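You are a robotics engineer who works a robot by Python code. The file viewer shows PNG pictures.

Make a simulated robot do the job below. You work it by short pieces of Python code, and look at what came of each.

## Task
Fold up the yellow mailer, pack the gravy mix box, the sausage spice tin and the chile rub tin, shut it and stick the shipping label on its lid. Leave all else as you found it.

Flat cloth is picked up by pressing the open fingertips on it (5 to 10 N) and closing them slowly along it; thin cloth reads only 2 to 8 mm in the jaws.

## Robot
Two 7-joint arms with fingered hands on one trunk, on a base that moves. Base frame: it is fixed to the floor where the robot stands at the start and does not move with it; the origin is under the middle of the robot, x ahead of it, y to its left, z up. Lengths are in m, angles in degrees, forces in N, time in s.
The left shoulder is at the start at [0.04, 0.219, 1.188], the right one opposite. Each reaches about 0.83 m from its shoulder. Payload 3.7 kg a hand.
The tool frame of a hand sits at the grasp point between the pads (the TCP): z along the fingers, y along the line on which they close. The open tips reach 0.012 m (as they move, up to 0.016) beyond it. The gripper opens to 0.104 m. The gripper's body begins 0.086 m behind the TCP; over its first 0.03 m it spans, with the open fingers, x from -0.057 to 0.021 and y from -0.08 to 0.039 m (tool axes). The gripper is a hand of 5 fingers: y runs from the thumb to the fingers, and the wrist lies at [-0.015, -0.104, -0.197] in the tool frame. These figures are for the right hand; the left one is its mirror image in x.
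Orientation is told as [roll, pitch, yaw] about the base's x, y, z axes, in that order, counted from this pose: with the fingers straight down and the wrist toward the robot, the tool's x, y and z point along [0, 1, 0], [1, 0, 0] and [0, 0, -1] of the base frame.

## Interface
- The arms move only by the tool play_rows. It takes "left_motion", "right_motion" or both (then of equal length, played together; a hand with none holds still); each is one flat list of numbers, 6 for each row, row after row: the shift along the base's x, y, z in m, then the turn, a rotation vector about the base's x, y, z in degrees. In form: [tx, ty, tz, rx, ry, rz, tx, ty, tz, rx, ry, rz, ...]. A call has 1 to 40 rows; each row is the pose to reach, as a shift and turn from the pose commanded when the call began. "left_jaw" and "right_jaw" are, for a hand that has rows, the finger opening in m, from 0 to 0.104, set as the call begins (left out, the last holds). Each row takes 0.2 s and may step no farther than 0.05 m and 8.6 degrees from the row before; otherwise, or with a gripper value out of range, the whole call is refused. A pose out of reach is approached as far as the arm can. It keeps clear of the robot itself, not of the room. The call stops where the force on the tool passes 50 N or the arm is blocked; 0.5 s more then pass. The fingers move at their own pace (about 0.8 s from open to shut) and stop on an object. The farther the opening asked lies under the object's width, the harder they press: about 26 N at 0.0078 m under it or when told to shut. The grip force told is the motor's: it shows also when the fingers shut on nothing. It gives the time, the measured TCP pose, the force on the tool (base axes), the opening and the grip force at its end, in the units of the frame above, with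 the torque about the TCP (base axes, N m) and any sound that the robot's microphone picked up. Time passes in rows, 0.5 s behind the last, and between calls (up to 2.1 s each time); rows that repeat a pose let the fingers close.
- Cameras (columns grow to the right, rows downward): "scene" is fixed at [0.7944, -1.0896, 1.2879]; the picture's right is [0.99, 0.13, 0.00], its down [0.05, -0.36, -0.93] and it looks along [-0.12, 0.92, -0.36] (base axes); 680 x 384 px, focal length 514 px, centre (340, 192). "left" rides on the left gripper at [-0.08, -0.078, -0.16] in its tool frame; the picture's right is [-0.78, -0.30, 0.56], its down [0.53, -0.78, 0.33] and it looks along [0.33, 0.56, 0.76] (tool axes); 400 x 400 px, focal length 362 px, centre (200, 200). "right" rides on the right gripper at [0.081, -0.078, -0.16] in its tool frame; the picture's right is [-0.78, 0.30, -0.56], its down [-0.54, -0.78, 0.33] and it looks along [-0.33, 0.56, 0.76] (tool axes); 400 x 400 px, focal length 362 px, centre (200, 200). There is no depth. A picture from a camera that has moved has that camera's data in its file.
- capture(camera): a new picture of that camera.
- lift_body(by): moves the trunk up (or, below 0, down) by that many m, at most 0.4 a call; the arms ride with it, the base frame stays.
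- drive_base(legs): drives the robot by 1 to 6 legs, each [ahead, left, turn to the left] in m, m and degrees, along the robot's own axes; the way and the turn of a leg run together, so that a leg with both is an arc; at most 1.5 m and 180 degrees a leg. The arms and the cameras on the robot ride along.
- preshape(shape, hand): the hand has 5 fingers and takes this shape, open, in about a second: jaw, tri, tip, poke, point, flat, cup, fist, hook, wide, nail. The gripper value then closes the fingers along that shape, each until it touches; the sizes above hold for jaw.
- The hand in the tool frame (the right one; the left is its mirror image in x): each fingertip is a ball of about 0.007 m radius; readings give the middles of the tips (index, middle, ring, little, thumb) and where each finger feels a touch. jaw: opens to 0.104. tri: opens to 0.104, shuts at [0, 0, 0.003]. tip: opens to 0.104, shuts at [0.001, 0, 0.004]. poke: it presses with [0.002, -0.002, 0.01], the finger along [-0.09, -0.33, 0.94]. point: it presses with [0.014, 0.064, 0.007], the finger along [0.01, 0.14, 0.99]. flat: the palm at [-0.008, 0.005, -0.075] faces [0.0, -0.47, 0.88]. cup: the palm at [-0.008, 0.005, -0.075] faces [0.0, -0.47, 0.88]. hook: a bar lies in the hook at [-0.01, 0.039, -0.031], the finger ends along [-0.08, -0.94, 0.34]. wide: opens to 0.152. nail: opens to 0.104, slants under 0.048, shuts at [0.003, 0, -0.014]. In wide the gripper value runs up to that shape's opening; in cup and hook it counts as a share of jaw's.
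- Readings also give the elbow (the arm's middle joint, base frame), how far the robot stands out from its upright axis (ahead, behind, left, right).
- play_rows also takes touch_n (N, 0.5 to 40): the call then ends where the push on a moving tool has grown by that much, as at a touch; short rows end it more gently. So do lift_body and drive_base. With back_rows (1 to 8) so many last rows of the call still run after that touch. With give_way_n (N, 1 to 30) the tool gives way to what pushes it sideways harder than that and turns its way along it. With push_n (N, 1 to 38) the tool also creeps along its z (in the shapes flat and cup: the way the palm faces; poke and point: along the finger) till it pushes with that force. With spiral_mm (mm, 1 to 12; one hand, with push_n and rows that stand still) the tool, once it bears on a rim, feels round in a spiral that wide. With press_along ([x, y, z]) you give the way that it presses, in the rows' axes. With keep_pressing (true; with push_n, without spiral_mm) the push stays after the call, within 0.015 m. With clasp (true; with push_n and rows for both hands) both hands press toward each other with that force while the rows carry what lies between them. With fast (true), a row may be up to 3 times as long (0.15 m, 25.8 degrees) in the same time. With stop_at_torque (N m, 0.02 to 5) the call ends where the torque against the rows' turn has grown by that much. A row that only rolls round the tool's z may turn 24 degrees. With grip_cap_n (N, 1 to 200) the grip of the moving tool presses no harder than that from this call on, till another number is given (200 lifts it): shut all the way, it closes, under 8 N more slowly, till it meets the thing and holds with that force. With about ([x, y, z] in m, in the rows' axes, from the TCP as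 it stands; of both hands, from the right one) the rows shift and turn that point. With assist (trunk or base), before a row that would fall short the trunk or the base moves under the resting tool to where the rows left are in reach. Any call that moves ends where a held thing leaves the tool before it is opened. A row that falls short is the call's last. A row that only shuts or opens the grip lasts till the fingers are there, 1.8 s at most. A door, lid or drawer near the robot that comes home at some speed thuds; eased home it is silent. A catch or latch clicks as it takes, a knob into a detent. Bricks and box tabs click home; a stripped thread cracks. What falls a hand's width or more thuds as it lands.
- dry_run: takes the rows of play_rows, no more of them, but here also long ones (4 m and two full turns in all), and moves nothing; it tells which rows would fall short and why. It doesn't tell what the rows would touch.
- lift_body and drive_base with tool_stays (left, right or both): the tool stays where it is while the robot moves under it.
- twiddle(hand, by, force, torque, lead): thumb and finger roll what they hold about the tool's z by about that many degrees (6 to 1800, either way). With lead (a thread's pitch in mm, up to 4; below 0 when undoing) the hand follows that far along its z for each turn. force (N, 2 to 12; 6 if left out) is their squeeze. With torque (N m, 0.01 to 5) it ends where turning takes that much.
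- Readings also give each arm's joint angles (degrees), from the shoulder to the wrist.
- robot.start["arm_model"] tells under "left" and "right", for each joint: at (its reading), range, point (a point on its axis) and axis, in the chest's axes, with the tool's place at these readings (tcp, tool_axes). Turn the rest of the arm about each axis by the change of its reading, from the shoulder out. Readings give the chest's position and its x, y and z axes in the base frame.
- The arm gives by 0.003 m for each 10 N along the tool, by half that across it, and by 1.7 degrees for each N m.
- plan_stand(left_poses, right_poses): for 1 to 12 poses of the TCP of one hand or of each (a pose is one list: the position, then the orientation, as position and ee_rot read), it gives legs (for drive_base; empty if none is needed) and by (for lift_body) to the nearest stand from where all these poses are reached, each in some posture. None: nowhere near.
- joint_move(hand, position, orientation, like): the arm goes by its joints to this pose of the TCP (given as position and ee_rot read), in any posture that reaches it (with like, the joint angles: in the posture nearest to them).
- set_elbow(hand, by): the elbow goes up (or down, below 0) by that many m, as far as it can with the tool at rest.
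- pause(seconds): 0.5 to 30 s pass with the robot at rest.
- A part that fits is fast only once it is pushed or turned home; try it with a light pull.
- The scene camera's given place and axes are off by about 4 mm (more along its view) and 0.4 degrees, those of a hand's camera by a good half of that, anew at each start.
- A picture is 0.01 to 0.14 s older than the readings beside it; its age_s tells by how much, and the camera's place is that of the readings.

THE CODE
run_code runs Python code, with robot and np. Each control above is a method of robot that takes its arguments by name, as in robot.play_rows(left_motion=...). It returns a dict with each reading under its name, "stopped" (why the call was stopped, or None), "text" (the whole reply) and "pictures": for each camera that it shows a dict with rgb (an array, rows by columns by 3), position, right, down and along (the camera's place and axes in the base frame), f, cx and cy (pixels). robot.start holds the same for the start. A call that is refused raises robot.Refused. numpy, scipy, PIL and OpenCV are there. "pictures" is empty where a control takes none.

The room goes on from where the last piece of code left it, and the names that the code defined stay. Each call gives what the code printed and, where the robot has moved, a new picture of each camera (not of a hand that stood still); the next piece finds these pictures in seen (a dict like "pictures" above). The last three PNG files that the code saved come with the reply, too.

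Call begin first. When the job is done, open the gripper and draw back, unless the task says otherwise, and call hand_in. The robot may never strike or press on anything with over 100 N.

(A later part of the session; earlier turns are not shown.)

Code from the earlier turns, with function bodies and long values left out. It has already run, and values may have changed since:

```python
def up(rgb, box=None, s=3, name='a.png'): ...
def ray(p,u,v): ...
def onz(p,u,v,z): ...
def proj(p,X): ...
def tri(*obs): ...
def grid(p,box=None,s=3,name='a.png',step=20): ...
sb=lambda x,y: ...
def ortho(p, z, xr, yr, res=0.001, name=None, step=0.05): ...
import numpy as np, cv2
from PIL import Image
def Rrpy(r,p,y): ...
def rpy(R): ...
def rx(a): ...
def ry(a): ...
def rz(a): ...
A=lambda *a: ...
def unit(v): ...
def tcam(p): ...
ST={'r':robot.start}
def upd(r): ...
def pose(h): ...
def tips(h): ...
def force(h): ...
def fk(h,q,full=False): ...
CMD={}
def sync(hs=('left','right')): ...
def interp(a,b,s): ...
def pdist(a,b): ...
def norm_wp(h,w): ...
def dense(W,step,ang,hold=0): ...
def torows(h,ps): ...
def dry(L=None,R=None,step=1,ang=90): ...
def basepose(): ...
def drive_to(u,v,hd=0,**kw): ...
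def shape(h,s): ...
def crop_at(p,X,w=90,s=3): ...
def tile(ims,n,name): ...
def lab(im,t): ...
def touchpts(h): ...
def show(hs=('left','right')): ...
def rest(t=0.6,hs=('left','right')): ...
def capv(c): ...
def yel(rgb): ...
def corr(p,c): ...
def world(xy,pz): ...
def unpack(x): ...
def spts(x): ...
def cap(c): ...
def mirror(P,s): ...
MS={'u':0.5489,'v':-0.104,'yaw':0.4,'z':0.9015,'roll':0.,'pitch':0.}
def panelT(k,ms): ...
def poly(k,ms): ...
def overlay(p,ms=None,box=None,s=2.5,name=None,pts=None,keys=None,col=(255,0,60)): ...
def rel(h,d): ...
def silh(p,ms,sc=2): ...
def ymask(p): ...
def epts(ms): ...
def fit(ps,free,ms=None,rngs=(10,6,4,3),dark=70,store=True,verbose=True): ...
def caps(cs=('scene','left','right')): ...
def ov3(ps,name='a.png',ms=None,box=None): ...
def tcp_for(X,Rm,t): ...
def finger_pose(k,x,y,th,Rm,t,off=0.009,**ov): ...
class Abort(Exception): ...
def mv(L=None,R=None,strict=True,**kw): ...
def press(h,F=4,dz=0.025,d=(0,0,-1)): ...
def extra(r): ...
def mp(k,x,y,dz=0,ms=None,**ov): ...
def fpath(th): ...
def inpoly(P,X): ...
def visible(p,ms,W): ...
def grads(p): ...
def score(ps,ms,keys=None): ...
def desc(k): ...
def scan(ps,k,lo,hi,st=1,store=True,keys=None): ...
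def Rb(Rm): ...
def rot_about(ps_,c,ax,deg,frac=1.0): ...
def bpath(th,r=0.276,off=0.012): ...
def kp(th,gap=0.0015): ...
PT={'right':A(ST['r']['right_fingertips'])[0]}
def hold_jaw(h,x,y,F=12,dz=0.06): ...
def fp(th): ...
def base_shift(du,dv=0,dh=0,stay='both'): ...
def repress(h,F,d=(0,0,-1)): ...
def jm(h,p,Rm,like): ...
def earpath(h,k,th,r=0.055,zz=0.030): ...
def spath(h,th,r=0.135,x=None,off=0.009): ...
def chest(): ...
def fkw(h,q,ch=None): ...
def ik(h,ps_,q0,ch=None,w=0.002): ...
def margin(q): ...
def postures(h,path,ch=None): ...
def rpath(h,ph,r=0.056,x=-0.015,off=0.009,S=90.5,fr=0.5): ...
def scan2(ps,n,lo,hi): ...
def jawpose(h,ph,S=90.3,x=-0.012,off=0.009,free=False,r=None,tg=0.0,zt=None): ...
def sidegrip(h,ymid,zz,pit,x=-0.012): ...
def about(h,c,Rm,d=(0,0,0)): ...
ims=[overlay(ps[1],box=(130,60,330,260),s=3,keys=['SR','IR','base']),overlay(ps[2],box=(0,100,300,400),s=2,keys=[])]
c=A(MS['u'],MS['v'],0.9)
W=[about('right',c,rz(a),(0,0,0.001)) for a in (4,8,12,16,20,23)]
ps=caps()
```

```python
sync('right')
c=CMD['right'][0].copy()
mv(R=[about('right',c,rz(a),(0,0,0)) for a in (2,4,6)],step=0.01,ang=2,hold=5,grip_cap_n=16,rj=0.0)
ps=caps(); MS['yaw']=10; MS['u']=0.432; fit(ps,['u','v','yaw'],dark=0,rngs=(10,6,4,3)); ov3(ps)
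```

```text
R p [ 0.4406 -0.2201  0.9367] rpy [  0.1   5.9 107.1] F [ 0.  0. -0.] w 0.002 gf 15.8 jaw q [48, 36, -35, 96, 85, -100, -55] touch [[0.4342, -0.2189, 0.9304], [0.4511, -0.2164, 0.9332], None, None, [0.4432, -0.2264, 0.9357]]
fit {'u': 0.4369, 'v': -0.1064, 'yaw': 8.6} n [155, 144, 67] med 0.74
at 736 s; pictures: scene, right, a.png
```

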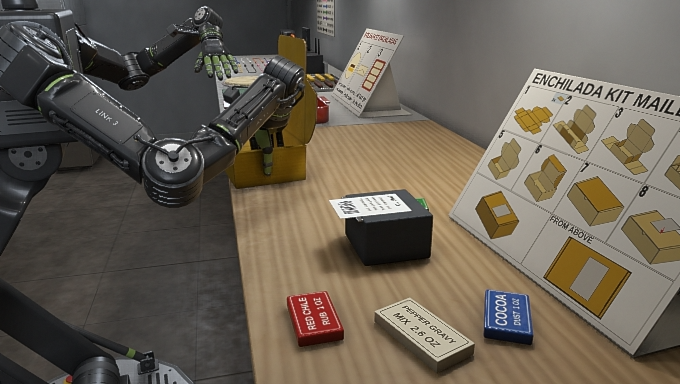

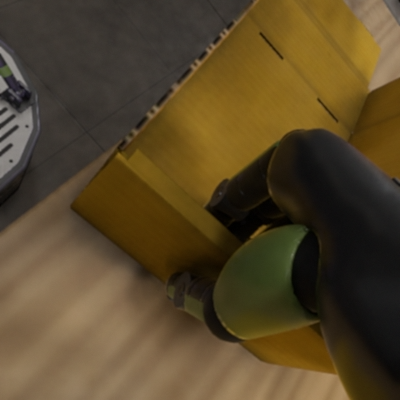

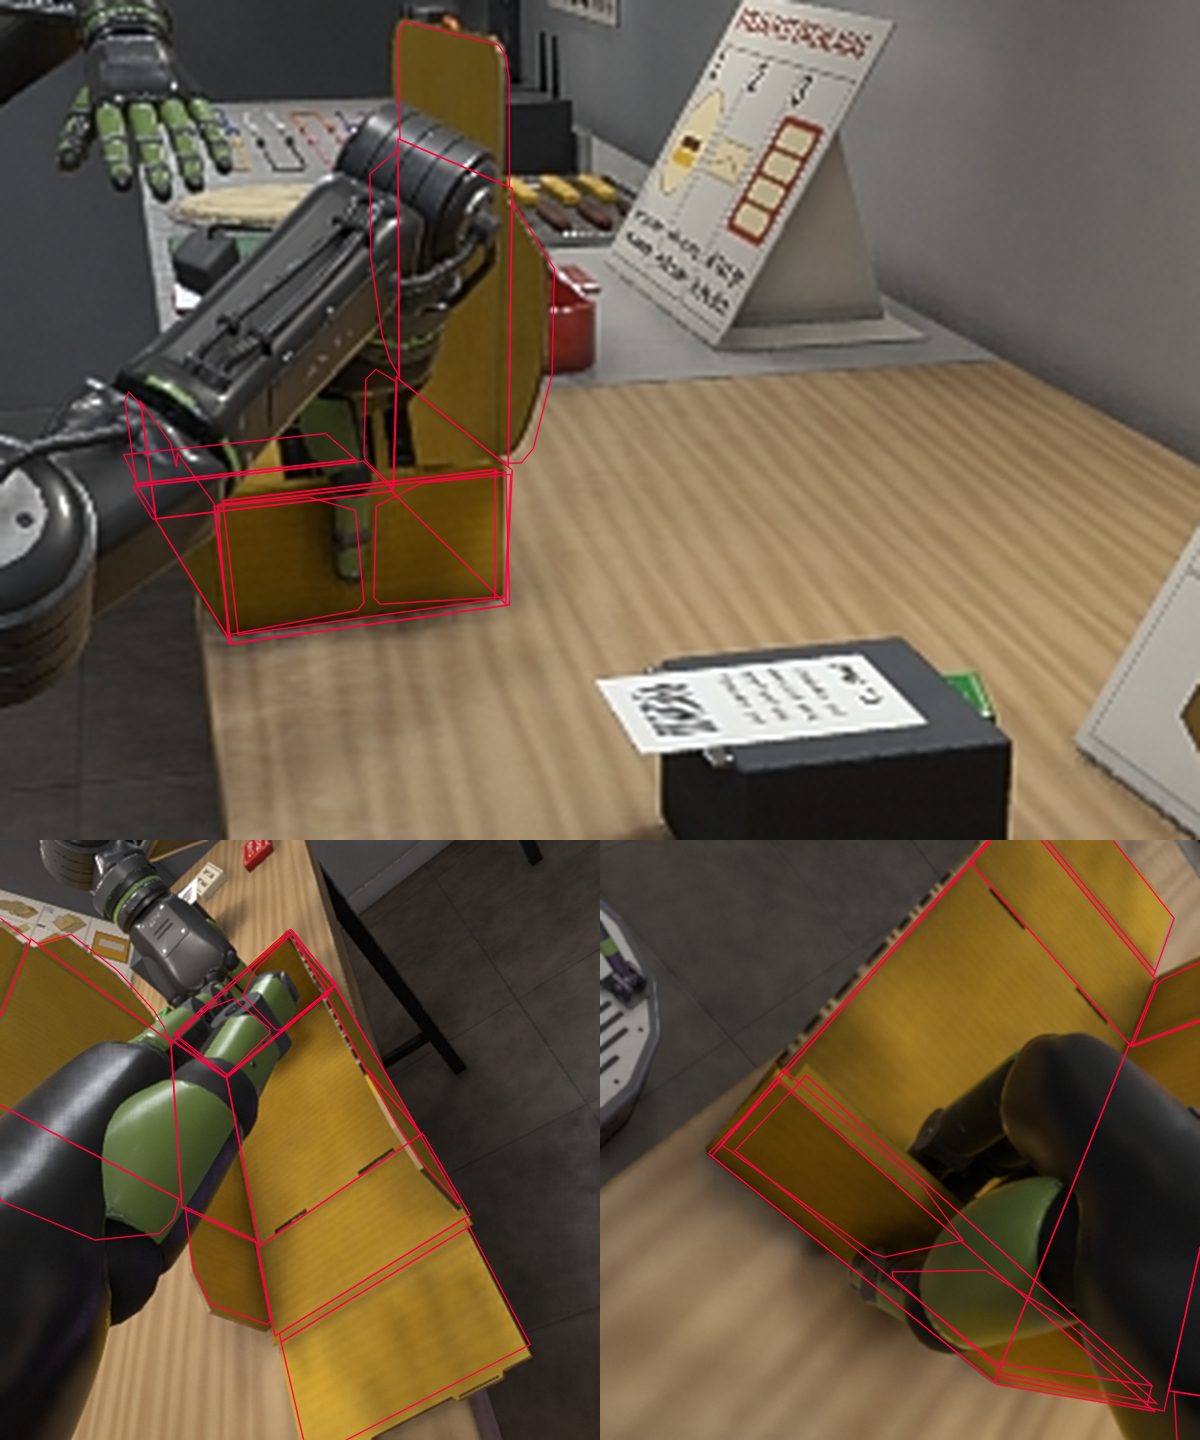

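```python
c=CMD['right'][0].copy()
mv(R=[about('right',c,rz(2),(-0.004,0,0)),about('right',c,rz(2),(-0.004,0,-0.005))],step=0.003,ang=1,hold=2)
mv(R=[rel('right',(0,0,0))],rj=0.05,hold=4)
Rm=rz(11)@Rrpy(0,0,88)
mv(R=[(rel('right',(0,0,0.02)),rz(11)@Rrpy(0,4,90)),(rel('right',(-0.005,0,0.10)),Rm)],step=0.02)
ps=caps(); MS['yaw']=11; MS['u']=0.43; fit(ps,['u','v','yaw'],dark=0,rngs=(10,6,4,3)); ov3(ps)
```

```text
R p [ 0.4381 -0.2193  0.9336] rpy [ -0.4   6.  109.4] F [ 0.7 -0.8  5.8] w 0.0014 gf 15.9 jaw q [48, 36, -36, 96, 85, -100, -57] touch [[0.4317, -0.2193, 0.9281], [0.4482, -0.2154, 0.9302], None, [0.4777, -0.2069, 0.9466], [0.4418, -0.2271, 0.9315]]
R p [ 0.4379 -0.2194  0.9336] rpy [ -0.3   6.  109.4] F [0.1 0.2 0.2] w 0.0496 gf 0.1 jaw q [48, 36, -36, 96, 85, -100, -56] touch None
R p [ 0.433  -0.2206  1.0299] rpy [ 0.1 -0.2 98.9] F [-0.4  0.1  0.4] w 0.0496 gf 0.1 jaw q [56, 40, -31, 101, 95, -100, -40] touch None
fit {'u': 0.4171, 'v': -0.1064, 'yaw': 15.3} n [178, 73, 115] med 0.61
at 742 s; pictures: scene, right, a.png
```

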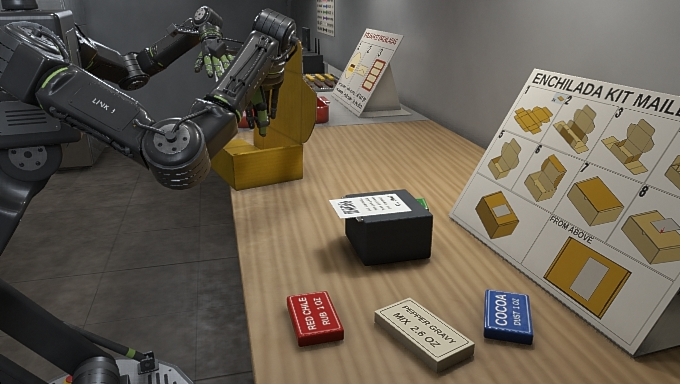

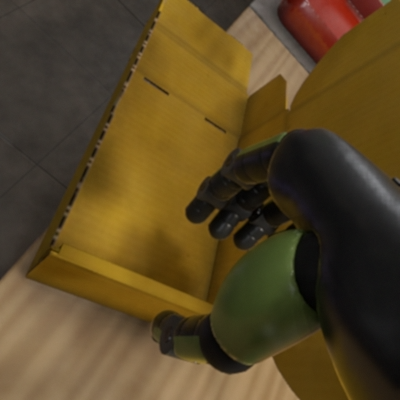

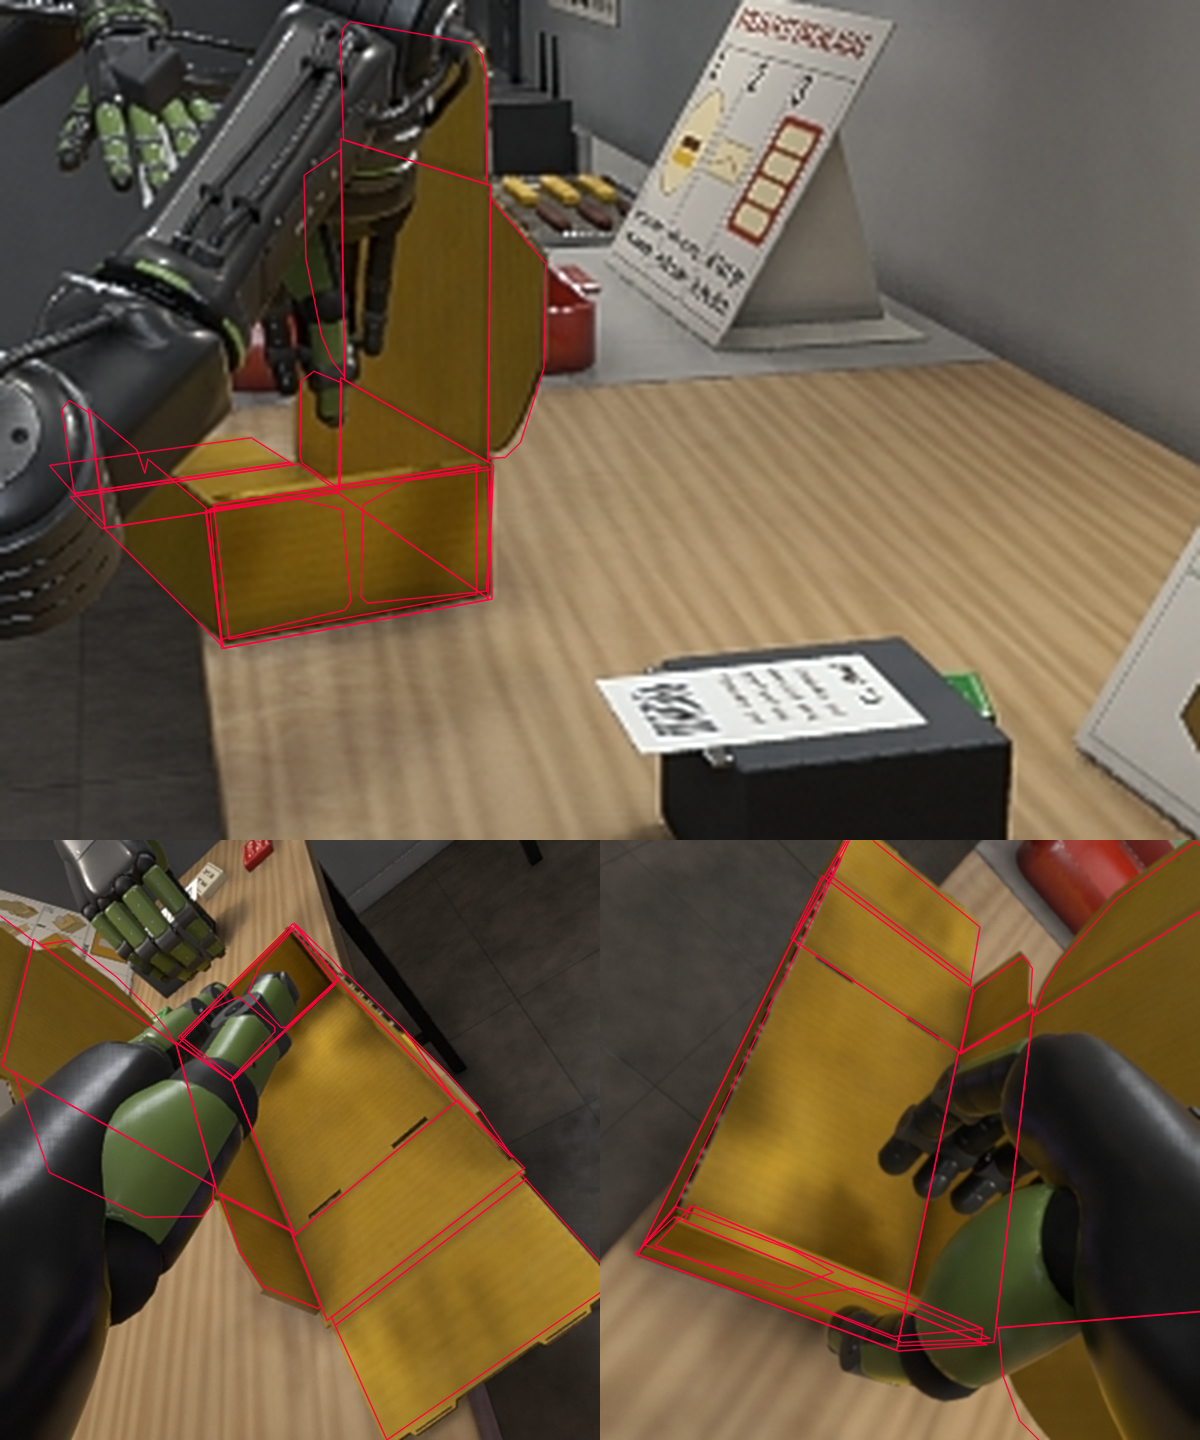

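```python
mv(R=[rel('right',(0,0,0))],rj=0.104,hold=3,grip_cap_n=200,quiet=True)
X=mp('base',-0.006,-0.03); Rm=Rb(Rrpy(0,-1.2,88))
mv(R=[(A(X[0],X[1],1.03),Rm)],step=0.02)
hold_jaw('right',-0.006,-0.03,F=12,dz=0.06)
mv(L=[rel('left',(-0.02,0.03,0.02))])
shape('left','point')
for k in ('eFL','eBL'):
    P=[earpath('left',k,t) for t in (-20,0,30,60,90,125)]
    print(k,[p[0].round(3) for p in P]); postures('left',P)
ps=caps(); fit(ps,['u','v','yaw'],dark=0,rngs=(6,4,3)); ov3(ps)
```

```text
R p [ 0.4189 -0.1388  1.0301] rpy [  0.1  -0.9 103.3] F [-0.9 -0.3  0.3] w 0.1012 gf 0.1 jaw q [59, 29, -37, 100, 91, -98, -35] touch None
R p [ 0.418  -0.1354  0.9123] rpy [ -0.5  -1.7 103.2] F [-1.1 -2.4 12.3] w 0.1007 gf 0.1 jaw q [46, 31, -41, 99, 83, -87, -47] touch [None, [0.4115, -0.0727, 0.903], None, None, [0.4317, -0.1937, 0.9029]]
L p [0.3281 0.1849 1.0748] rpy [  0.  -13.1 -84.9] F [ 0.6  0.4 -0.1] w 0.0 gf 0.0 flat q [49, 60, -23, 103, 120, -94, -50] touch None
left point []
eFL [array([0.225, 0.063, 0.911]), array([0.241, 0.074, 0.912]), array([0.278, 0.087, 0.913]), array([0.315, 0.084, 0.914]), array([0.345, 0.066, 0.914]), array([0.363, 0.035, 0.914])]
eBL [array([0.473, 0.14 , 0.908]), array([0.454, 0.141, 0.91 ]), array([0.424, 0.131, 0.912]), array([0.401, 0.107, 0.914]), array([0.393, 0.078, 0.915]), array([0.401, 0.046, 0.914])]
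[ 38.  25.  -9.  76.  82. -92. -66.] -> [ 17.  20.  -9. 114.  63. -81. -35.] margin 23 True elbow [0.16 0.27 0.97] [0.08 0.23 0.91]
[ 44.  39. -33.  76. 102. -75. -66.] -> [ 28.  44. -34. 114.  76. -55. -25.] margin 30 True elbow [0.15 0.33 1.01] [0.08 0.34 0.98]
[ 39.  30. -18.  76.  89. -85. -65.] -> [ 19.  29. -17. 114.  68. -71. -31.] margin 30 True elbow [0.15 0.29 0.98] [0.08 0.28 0.93]
[ 50.  44. -47.  76. 111. -68. -68.] -> [ 39.  52. -50. 114.  80. -43. -22.] margin 30 True elbow [0.15 0.35 1.04] [0.09 0.37 1.03]
[ 60.  49. -65.  76. -56.  60. 107.] -> [ 57.  58. -73. 114. -95.  31. 161.] margin 11 True elbow [0.15 0.37 1.08] [0.11 0.39 1.09]
[ 46.  41. -38.  76. 105. -72. -67.] -> [ 32.  47. -40. 114.  78. -50. -24.] margin 30 True elbow [0.15 0.34 1.03] [0.09 0.36 1.  ]
[ 49.  43. -45.  76. -70.  69. 112.] -> [  38.   51.  -48.  114. -100.   44.  158.] margin 14 True elbow [0.15 0.35 1.04] [0.09 0.37 1.03]
[ 37.  23.  -6.  76.  79. -94. -66.] -> [ 17.  17.  -6. 114.  62. -84. -37.] margin 21 True elbow [0.16 0.26 0.96] [0.08 0.22 0.9 ]
fit {'u': 0.416, 'v': -0.1023, 'yaw': 15.5} n [168, 69, 88] med 0.45
at 754 s; pictures: scene, right, left, a.png
```

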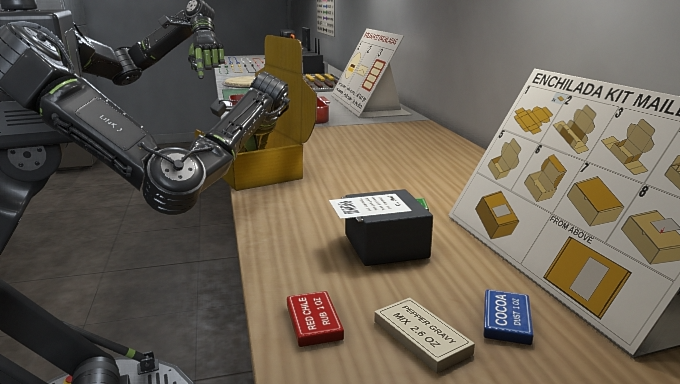

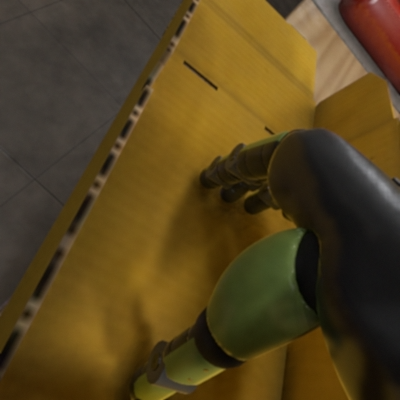

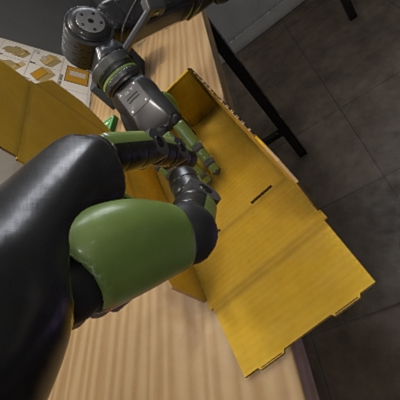

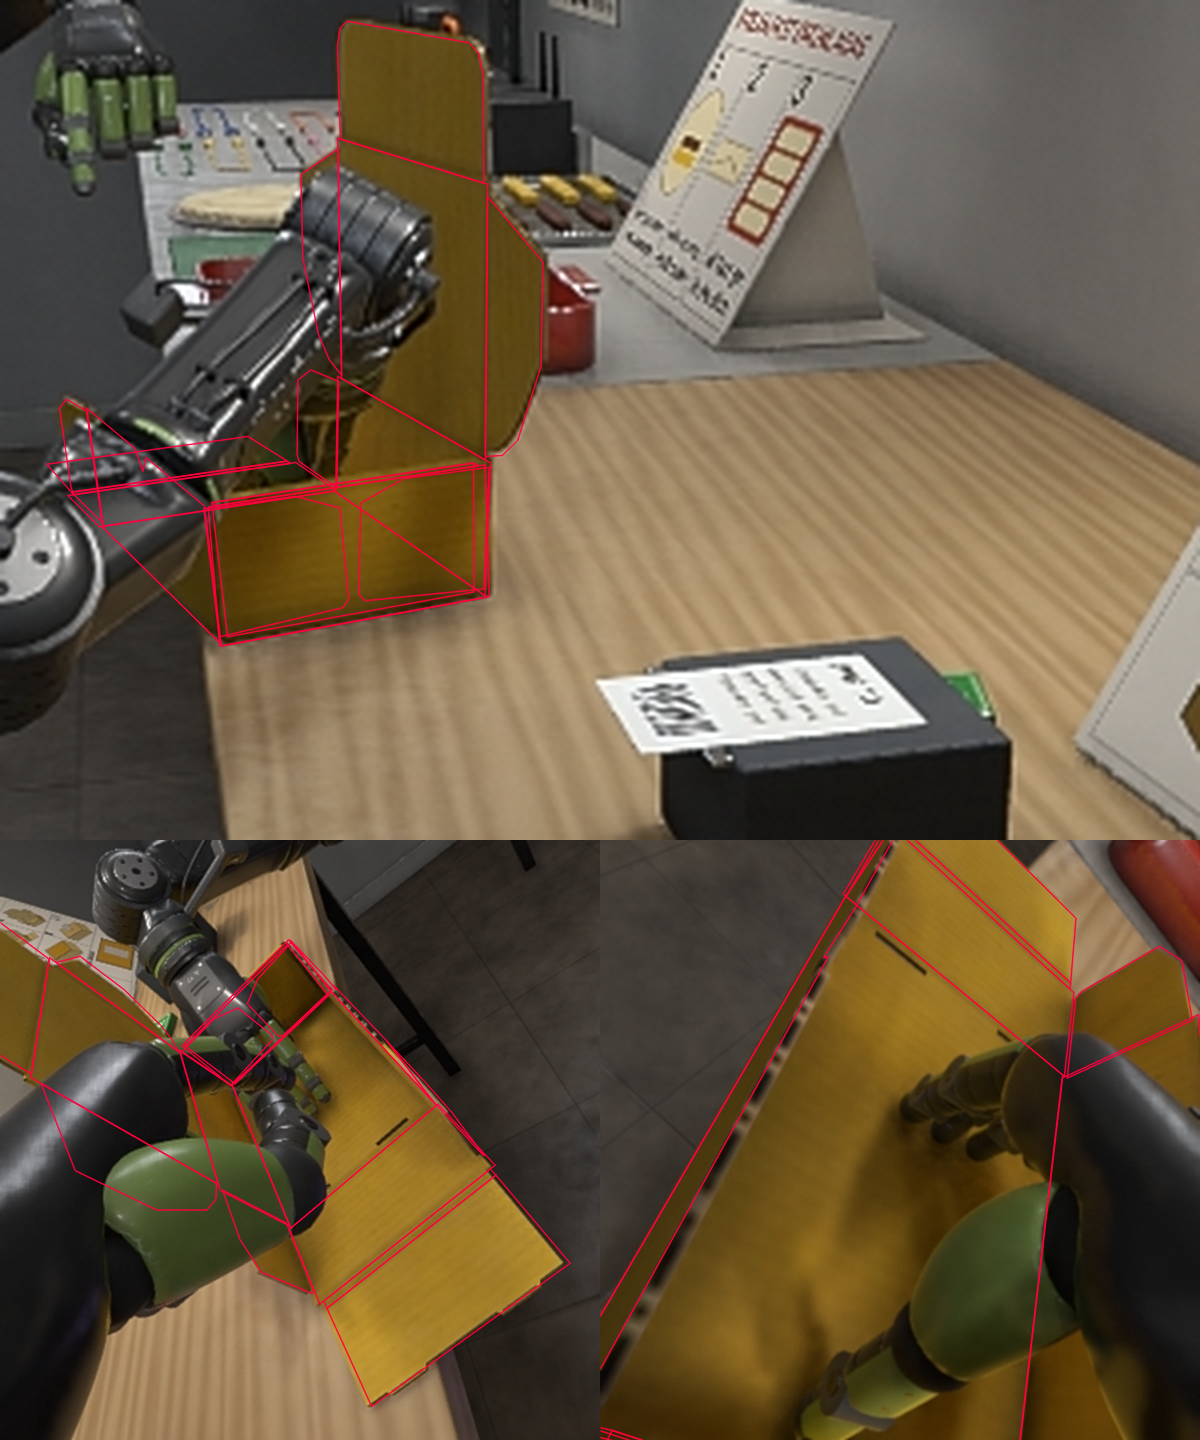

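```python
base_shift(-0.10,0.0,0,stay='both')
repress('right',12)
for k in ('eFL','eBL'):
    P=[earpath('left',k,t) for t in (-20,0,30,60,90,125)]
    print(k); postures('left',P)
P=[earpath('left','eFL',t) for t in (-20,0,30,60,90,125)]
dry(L=[(P[0][0]+A(0,0.02,0.14),P[0][1])]+P)
```

```text
base (array([-0.1293, -0.1097,  0.    ]), 7.299999999999997) None []
R p [ 0.418  -0.1359  0.9127] rpy [ -0.9  -1.6 103.2] F [-0.2 -1.8 12.8] w 0.0936 gf 0.0 jaw q [57, 22, -42, 69, 83, -89, -63] touch [None, [0.4107, -0.0736, 0.9032], None, None, [0.4289, -0.1992, 0.9034]]
eFL
[  1.  40. -19. 142.  30. -65.  14.] -> [ 40.  26. -29.  87.  85. -77. -52.] margin 2 True elbow [-0.12  0.32  0.94] [0.07 0.27 0.98]
[ 12.  55. -36. 142.  26. -57.  33.] -> [ 46.  34. -42.  87.  94. -68. -52.] margin 2 True elbow [-0.09  0.37  1.  ] [0.07 0.31 1.01]
[ -6.  -1.   2. 142.  29. -88. -24.] -> [  34.    6.   -2.   87.   61. -100.  -59.] margin 2 True elbow [-0.13  0.11  0.87] [0.07 0.17 0.94]
[ 31.  64. -58. 142.  20. -52.  48.] -> [ 54.  39. -57.  87. 104. -59. -54.] margin 2 True elbow [-0.06  0.4   1.06] [0.07 0.33 1.05]
[ 46.  67. -74. 142.  16. -49.  57.] -> [ 61.  42. -68.  87. 112. -53. -56.] margin 2 True elbow [-0.05  0.41  1.09] [0.08 0.34 1.07]
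[ 44.  66. -72. 142.  16. -49.  56.] -> [ 60.  42. -67.  87. 111. -53. -56.] margin 2 True elbow [-0.05  0.41  1.09] [0.08 0.34 1.07]
[ -6.  -3.   3. 142.  28. -89. -27.] -> [  34.    4.   -1.   87.   60. -101.  -60.] margin 2 True elbow [-0.12  0.1   0.87] [0.07 0.16 0.94]
eBL
[ 61.  13.  -3.  33.  66. -91. -86.] -> [ 32.   6.  -2.  90.  55. -87. -49.] margin 20 True elbow [0.15 0.22 1.06] [0.06 0.17 0.93]
[ 64.  20. -34.  33.  95. -83. -84.] -> [ 40.  31. -34.  90.  78. -61. -37.] margin 31 True elbow [0.15 0.25 1.07] [0.06 0.29 0.98]
[ 62.  17. -21.  33.  83. -86. -84.] -> [ 35.  21. -19.  90.  68. -72. -41.] margin 28 True elbow [0.15 0.24 1.06] [0.05 0.25 0.95]
[ 67.  24. -50.  33. 111. -78. -85.] -> [ 51.  40. -55.  90.  90. -47. -35.] margin 31 True elbow [0.15 0.26 1.08] [0.06 0.33 1.04]
[ 71.  26. -66.  32. -55.  74.  93.] -> [ 65.  45. -76.  90. -76.  35. 142.] margin 30 True elbow [0.15 0.27 1.1 ] [0.07 0.35 1.09]
[ 64.  20. -33.  33.  94. -83. -84.] -> [ 39.  30. -32.  90.  77. -62. -37.] margin 31 True elbow [0.15 0.25 1.07] [0.06 0.29 0.98]
[ 67.  23. -49.  32. -70.  78.  95.] -> [ 51.  40. -54.  90. -90.  47. 145.] margin 27 True elbow [0.15 0.26 1.08] [0.06 0.33 1.03]
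[ 62.  14.  -7.  33.  70. -90. -85.] -> [ 32.   9.  -6.  90.  58. -84. -47.] margin 22 True elbow [0.15 0.23 1.06] [0.06 0.19 0.93]
left hand would fall short: row 1, 2 (row 1: joint 4 at its end (1 is at the shoulder); short by 0.011 m and 4.0 degrees; another posture of the arm reaches the last pose; with assist the robot looks for a place from which the rows are in reach)
left fingertips at the last pose, as now bent (base frame): [[0.345, 0.11, 0.936], [0.315, 0.192, 0.97], [0.324, 0.204, 0.973], [0.333, 0.213, 0.977], [0.319, 0.139, 0.952]]
at 762 s; pictures: scene, right
```

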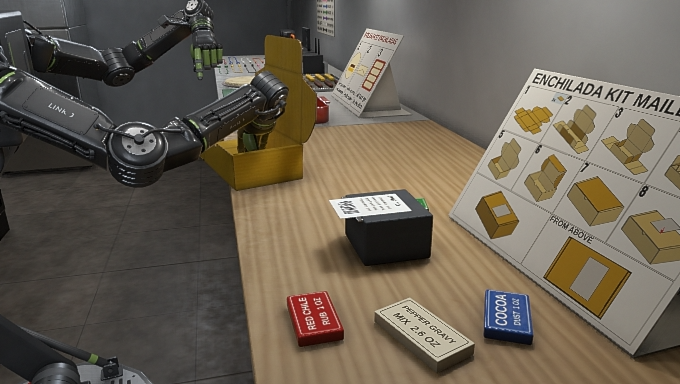

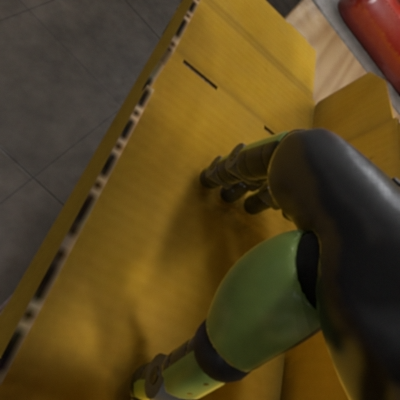

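```python
base_shift(-0.04,0.0,0,stay='both')
repress('right',12)
P=[earpath('left','eFL',t) for t in (-20,0,30,60,90,125)]
W=[(P[0][0]+A(0.0,0.05,0.12),P[0][1]),(P[0][0]+A(-0.005,0.01,0.05),P[0][1]),P[0]]
r=dry(L=W+P[1:])
if 'every row' in r['text']:
    mv(L=W,step=0.025)
ps=caps(); fit(ps,['u','v','yaw'],dark=0,rngs=(6,4,3)); ov3(ps)
```

```text
base (array([-0.1687, -0.1096,  0.    ]), 7.699999999999999) None []
R p [ 0.4208 -0.1325  0.9123] rpy [ -1.2  -1.5 103.1] F [ 0.8  0.8 12.4] w 0.0919 gf 0.0 jaw q [64, 16, -42, 53, 82, -89, -72] touch [None, [0.4141, -0.0704, 0.9029], None, None, [0.4314, -0.1955, 0.9032]]
every row is in reach
left fingertips at the last pose, as now bent (base frame): [[0.345, 0.11, 0.936], [0.314, 0.192, 0.97], [0.323, 0.204, 0.973], [0.332, 0.213, 0.977], [0.318, 0.139, 0.952]]
L p [0.2192 0.0672 0.9131] rpy [  0.1 -17.8 -26.5] F [ 0.1 -0.1  0.3] w 0.0 gf 0.0 point q [18, 51, -36, 136, 31, -57, 28] touch None
fit {'u': 0.4161, 'v': -0.1047, 'yaw': 15.6} n [246, 40, 88] med 0.51
at 774 s; pictures: scene, right, left, a.png
```

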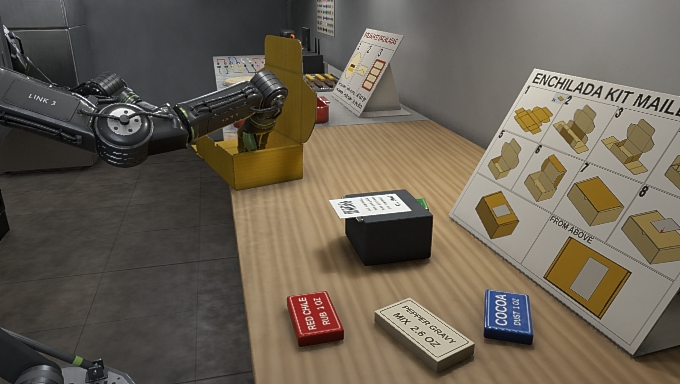

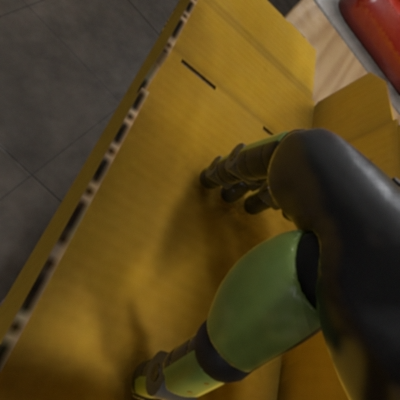

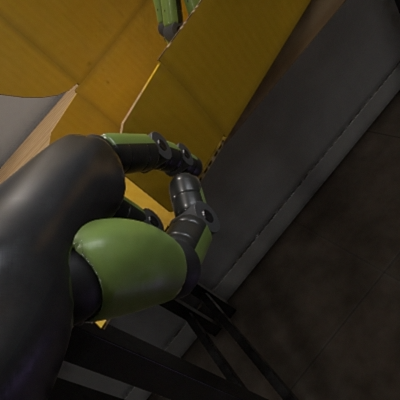

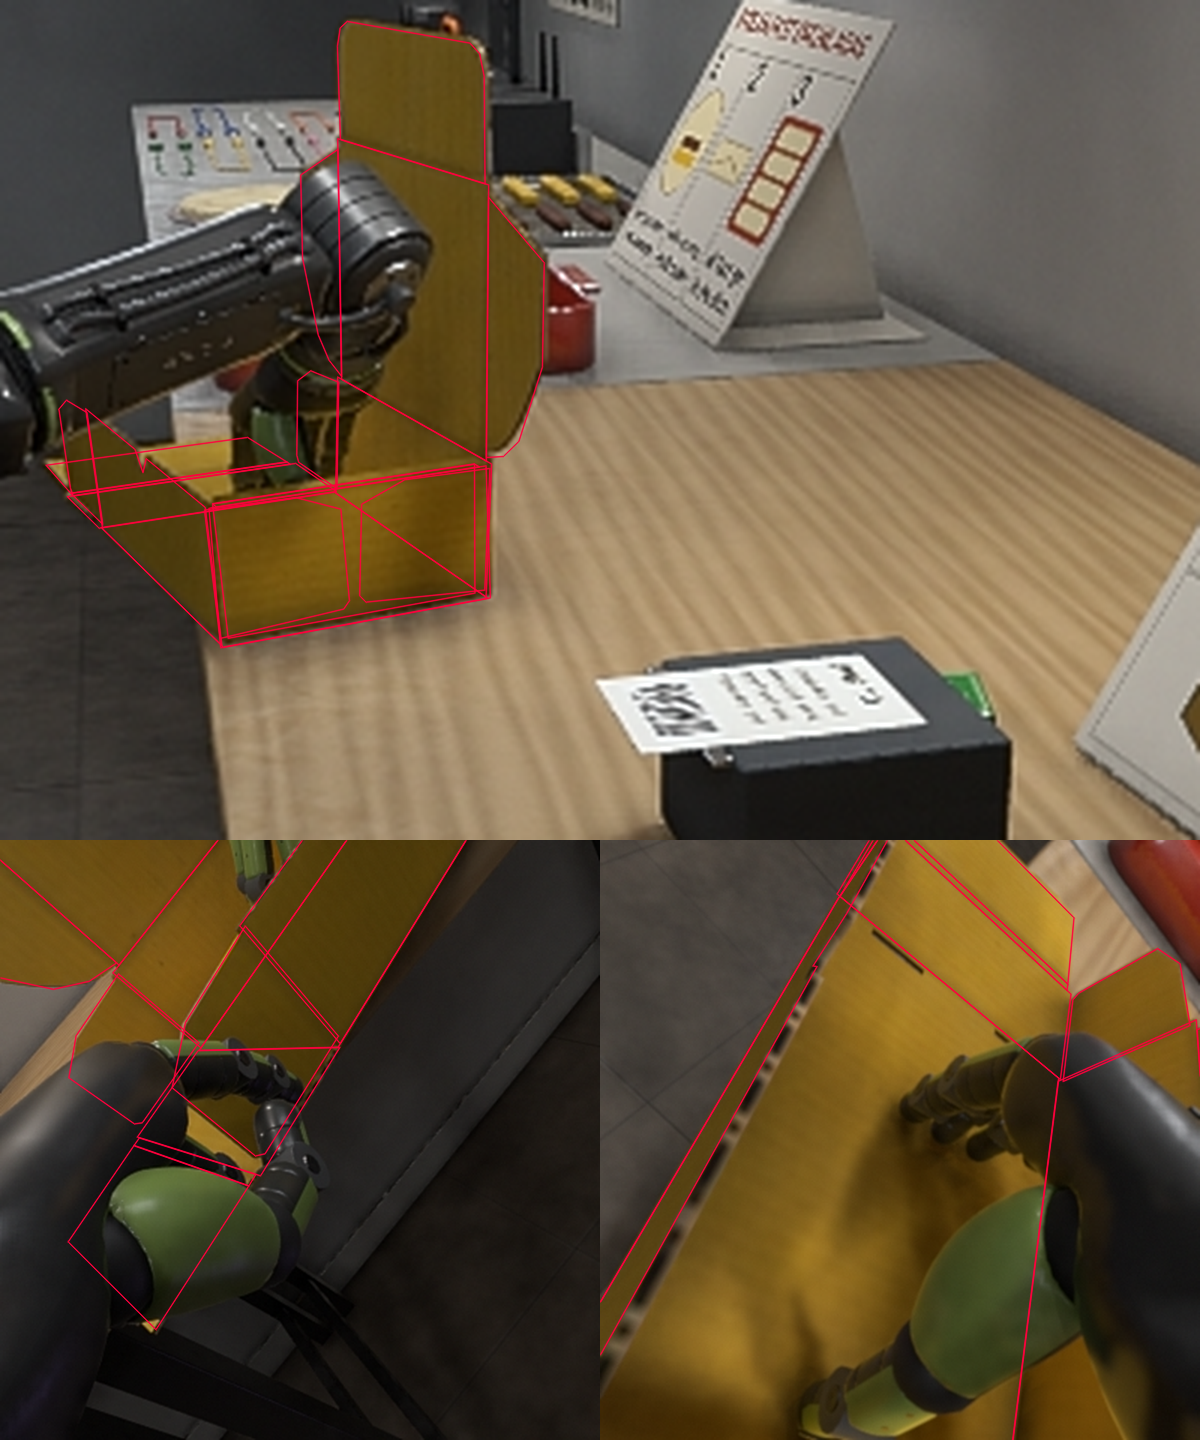

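```python
print(ST['r']['left_fingertips'])
assert np.linalg.norm(A(ST['r']['left_fingertips'][0])-PT['left'])<0.005
mv(L=[earpath('left','eFL',t) for t in range(-10,61,10)],step=0.012)
mv(L=[earpath('left','eFL',t) for t in (70,80,90,100,110,118,124)],step=0.012)
p1=caps()
mv(L=[earpath('left','eFL',t) for t in (110,95,80,68)],step=0.015)
ps=caps(); MS['eFL']=90; scan(ps,'eFL',70,110); ov3(ps); show('right')
```

```text
[[-0.0144, 0.063, -0.0003], [0.0099, -0.0072, -0.0584], [0.0253, -0.0111, -0.0625], [0.0369, -0.0104, -0.0662], [-0.0182, 0.0307, -0.0268]]
L p [0.3095 0.0856 0.9151] rpy [ -0.2 -18.  -49.5] F [-1.5  0.7 -0.2] w 0.0959 gf 0.1 point q [40, 49, -45, 105, 79, -48, -22] touch [[0.3455, 0.028, 0.9317], None, None, None, None]
L p [0.3572 0.038  0.9158] rpy [ -0.2 -18.  -74.2] F [0.3 0.5 0.3] w 0.0959 gf 0.1 point q [53, 31, -47, 77, 98, -67, -57] touch [[0.3572, -0.0296, 0.9308], None, None, None, None]
L p [0.318  0.0813 0.9159] rpy [ -0.2 -17.9 -52.5] F [ 1.  -0.4 -0.7] w 0.0959 gf 0.0 point q [43, 47, -46, 102, 83, -49, -27] touch None
scan eFL [(83.0, 8.3), (70.0, 6.5), (102.0, 6.4), (96.0, 6.3)] med 6.5
R p [ 0.4207 -0.1328  0.9122] rpy [ -1.3  -1.6 103.4] F [ 1.1  1.3 11.4] w 0.0914 gf 0.1 jaw q [64, 16, -42, 52, 82, -89, -73] touch [None, [0.4133, -0.0715, 0.9016], None, None, [0.4317, -0.1952, 0.902]]
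at 783 s; pictures: scene, left, a.png
```

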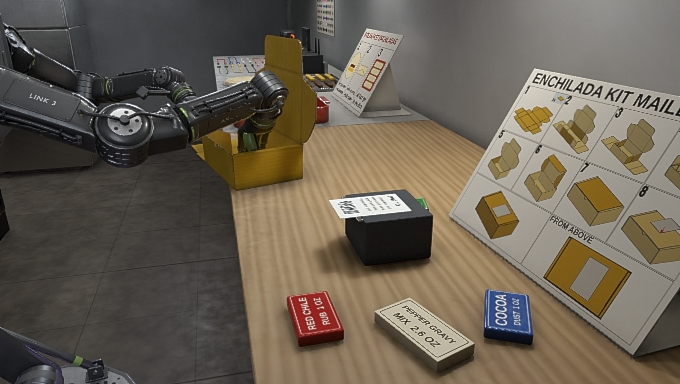

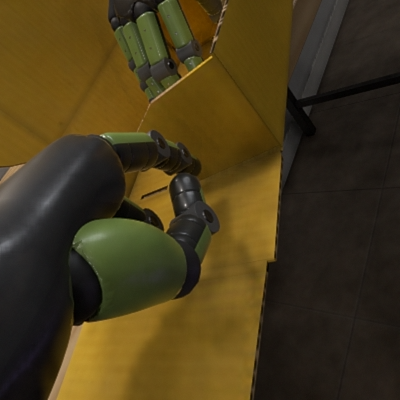

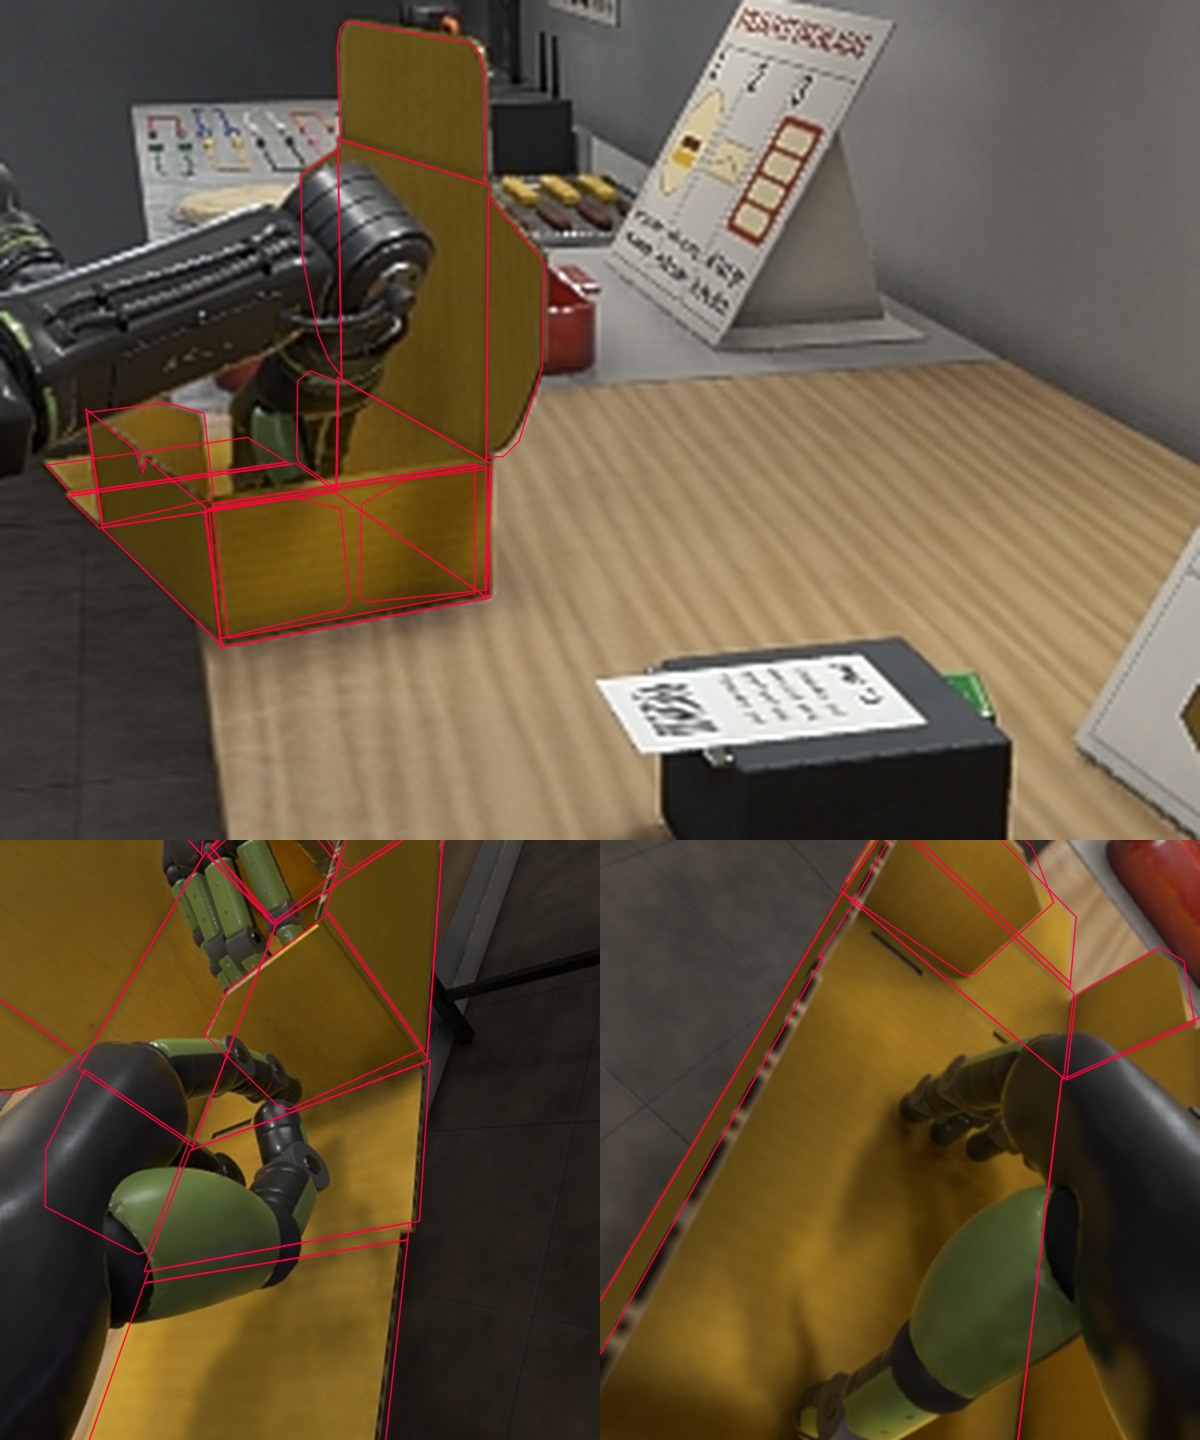

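```python
mv(L=[earpath('left','eFL',t) for t in (80,90,100,110,118,126,132)],step=0.012)
mv(L=[earpath('left','eFL',t) for t in (118,105,90,76)],step=0.015)
mv(L=[rel('left',(-0.01,0.05,0.03))],step=0.02)
ps=caps(); MS['eFL']=90; fit(ps,['u','v','yaw'],dark=0,rngs=(4,3)); scan(ps,'eFL',70,110); scan(ps,'F',80,100,store=False); ov3(ps); show('right')
```

```text
L p [0.3563 0.0318 0.9179] rpy [ -0.2 -18.  -74.5] F [-0.4  1.4  0.4] w 0.0959 gf 0.0 point q [53, 31, -48, 78, 98, -66, -56] touch [[0.3563, -0.036, 0.9325], None, None, None, None]
L p [0.3268 0.0786 0.917 ] rpy [ -0.1 -18.  -55.6] F [ 0.3 -0.3 -0.2] w 0.0001 gf 0.0 point q [45, 46, -47, 98, 88, -51, -33] touch None
L p [0.3172 0.1284 0.9464] rpy [ -0.3 -18.1 -55.7] F [-0.1  0.3 -0.4] w 0.0001 gf 0.0 point q [45, 52, -42, 98, 96, -55, -38] touch None
fit {'u': 0.4157, 'v': -0.1038, 'yaw': 15.5} n [232, 61, 64] med 0.62
scan eFL [(88.0, 9.7), (98.0, 6.8), (102.0, 6.6), (109.0, 6.6)] med 6.8
scan F [(89.0, 32.5)] med 25.8
R p [ 0.4198 -0.1338  0.9128] rpy [ -1.2  -1.6 103.4] F [ 0.3 -0.8 12.5] w 0.0914 gf 0.1 jaw q [64, 16, -42, 52, 82, -89, -72] touch [None, [0.4118, -0.0719, 0.9022], None, None, [0.4298, -0.1971, 0.9023]]
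at 790 s; pictures: scene, left, a.png
```

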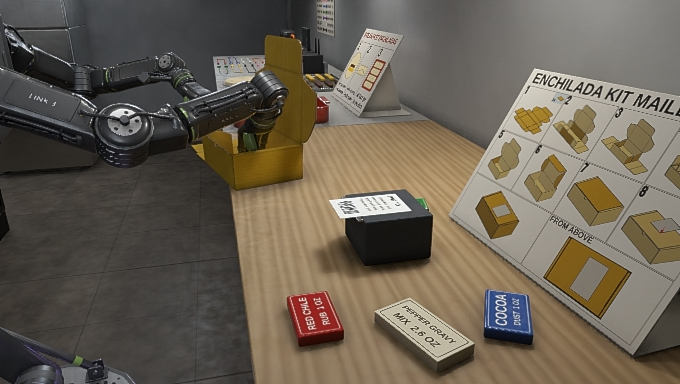

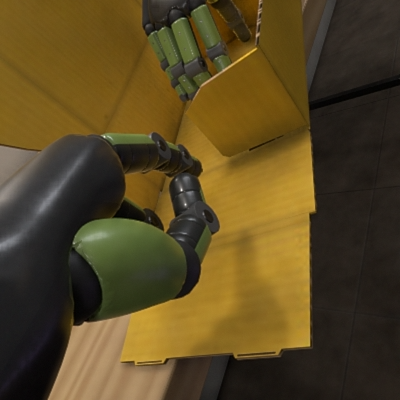

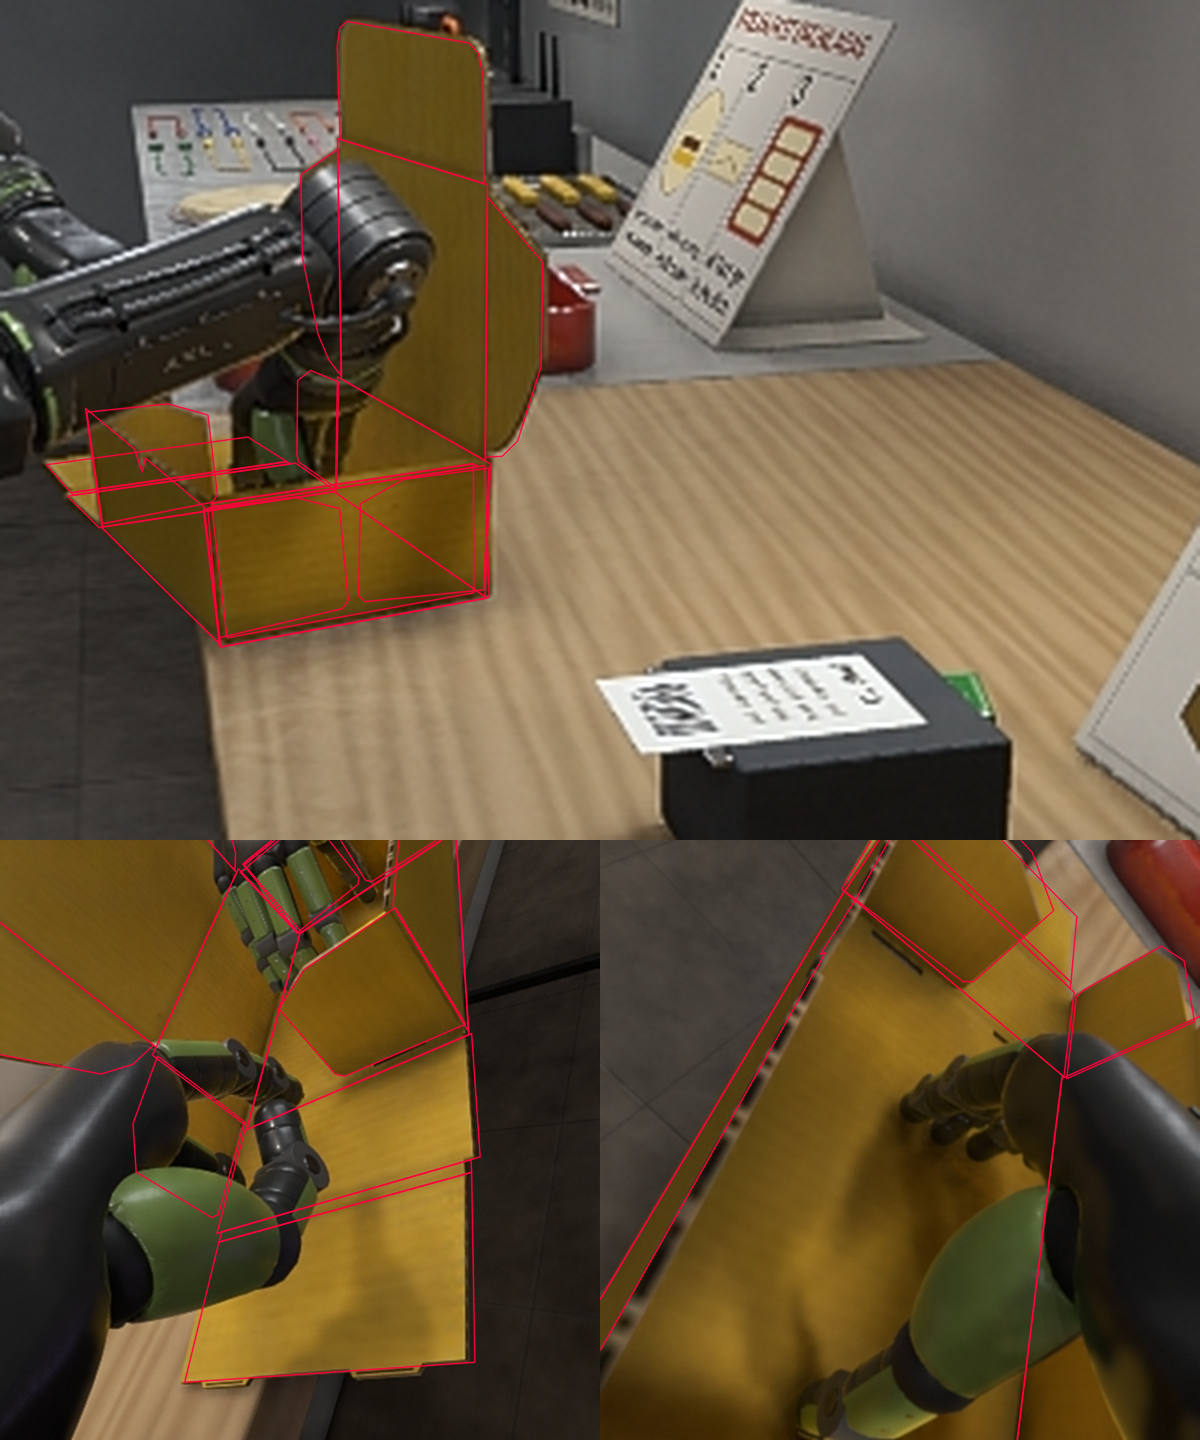

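```python
MS['F']=89
Pb=earpath('left','eBL',-20); Rm=Pb[1]
tp=lambda x,y,z:(tcp_for(mp('base',x,y,z),Rm,PT['left']),Rm)
mv(L=[tp(0.0,0.235,0.06)],step=0.02)
base_shift(0.115,0.0,0,stay='both')
repress('right',12)
W=[tp(0.108,0.235,0.04),tp(0.108,0.20,0.032),Pb]
r=dry(L=W+[earpath('left','eBL',t) for t in (0,30,60,90,130)])
if 'every row' in r['text']: mv(L=W,step=0.02)
ps=caps(); fit(ps,['u','v','yaw'],dark=0,rngs=(4,3)); ov3(ps)
```

```text
L p [0.3448 0.1841 0.9427] rpy [  0.1 -20.1 -72.8] F [-0.   0.4  0.4] w 0.0001 gf 0.0 point q [53, 43, -40, 68, 110, -78, -70] touch None
base (array([-0.0499, -0.1118,  0.    ]), 7.599999999999998) None []
R p [ 0.419  -0.1338  0.9136] rpy [ -1.5  -1.7 103.4] F [-2.1 -3.2 11. ] w 0.0933 gf 0.1 jaw q [48, 28, -40, 92, 82, -88, -52] touch [None, [0.4113, -0.0715, 0.9033], None, None, [0.4309, -0.1969, 0.9041]]
every row is in reach
left fingertips at the last pose, as now bent (base frame): [[0.394, 0.141, 0.939], [0.339, 0.21, 0.969], [0.344, 0.225, 0.972], [0.349, 0.235, 0.977], [0.36, 0.16, 0.953]]
L p [0.4648 0.1429 0.9119] rpy [  0.1 -19.9 -72.5] F [-0.   0.2  0. ] w 0.0001 gf 0.1 point q [51, 40, -42, 70, 108, -73, -70] touch None
fit {'u': 0.4159, 'v': -0.1028, 'yaw': 15.6} n [173, 9, 82] med 0.41
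at 801 s; pictures: scene, left, a.png
```

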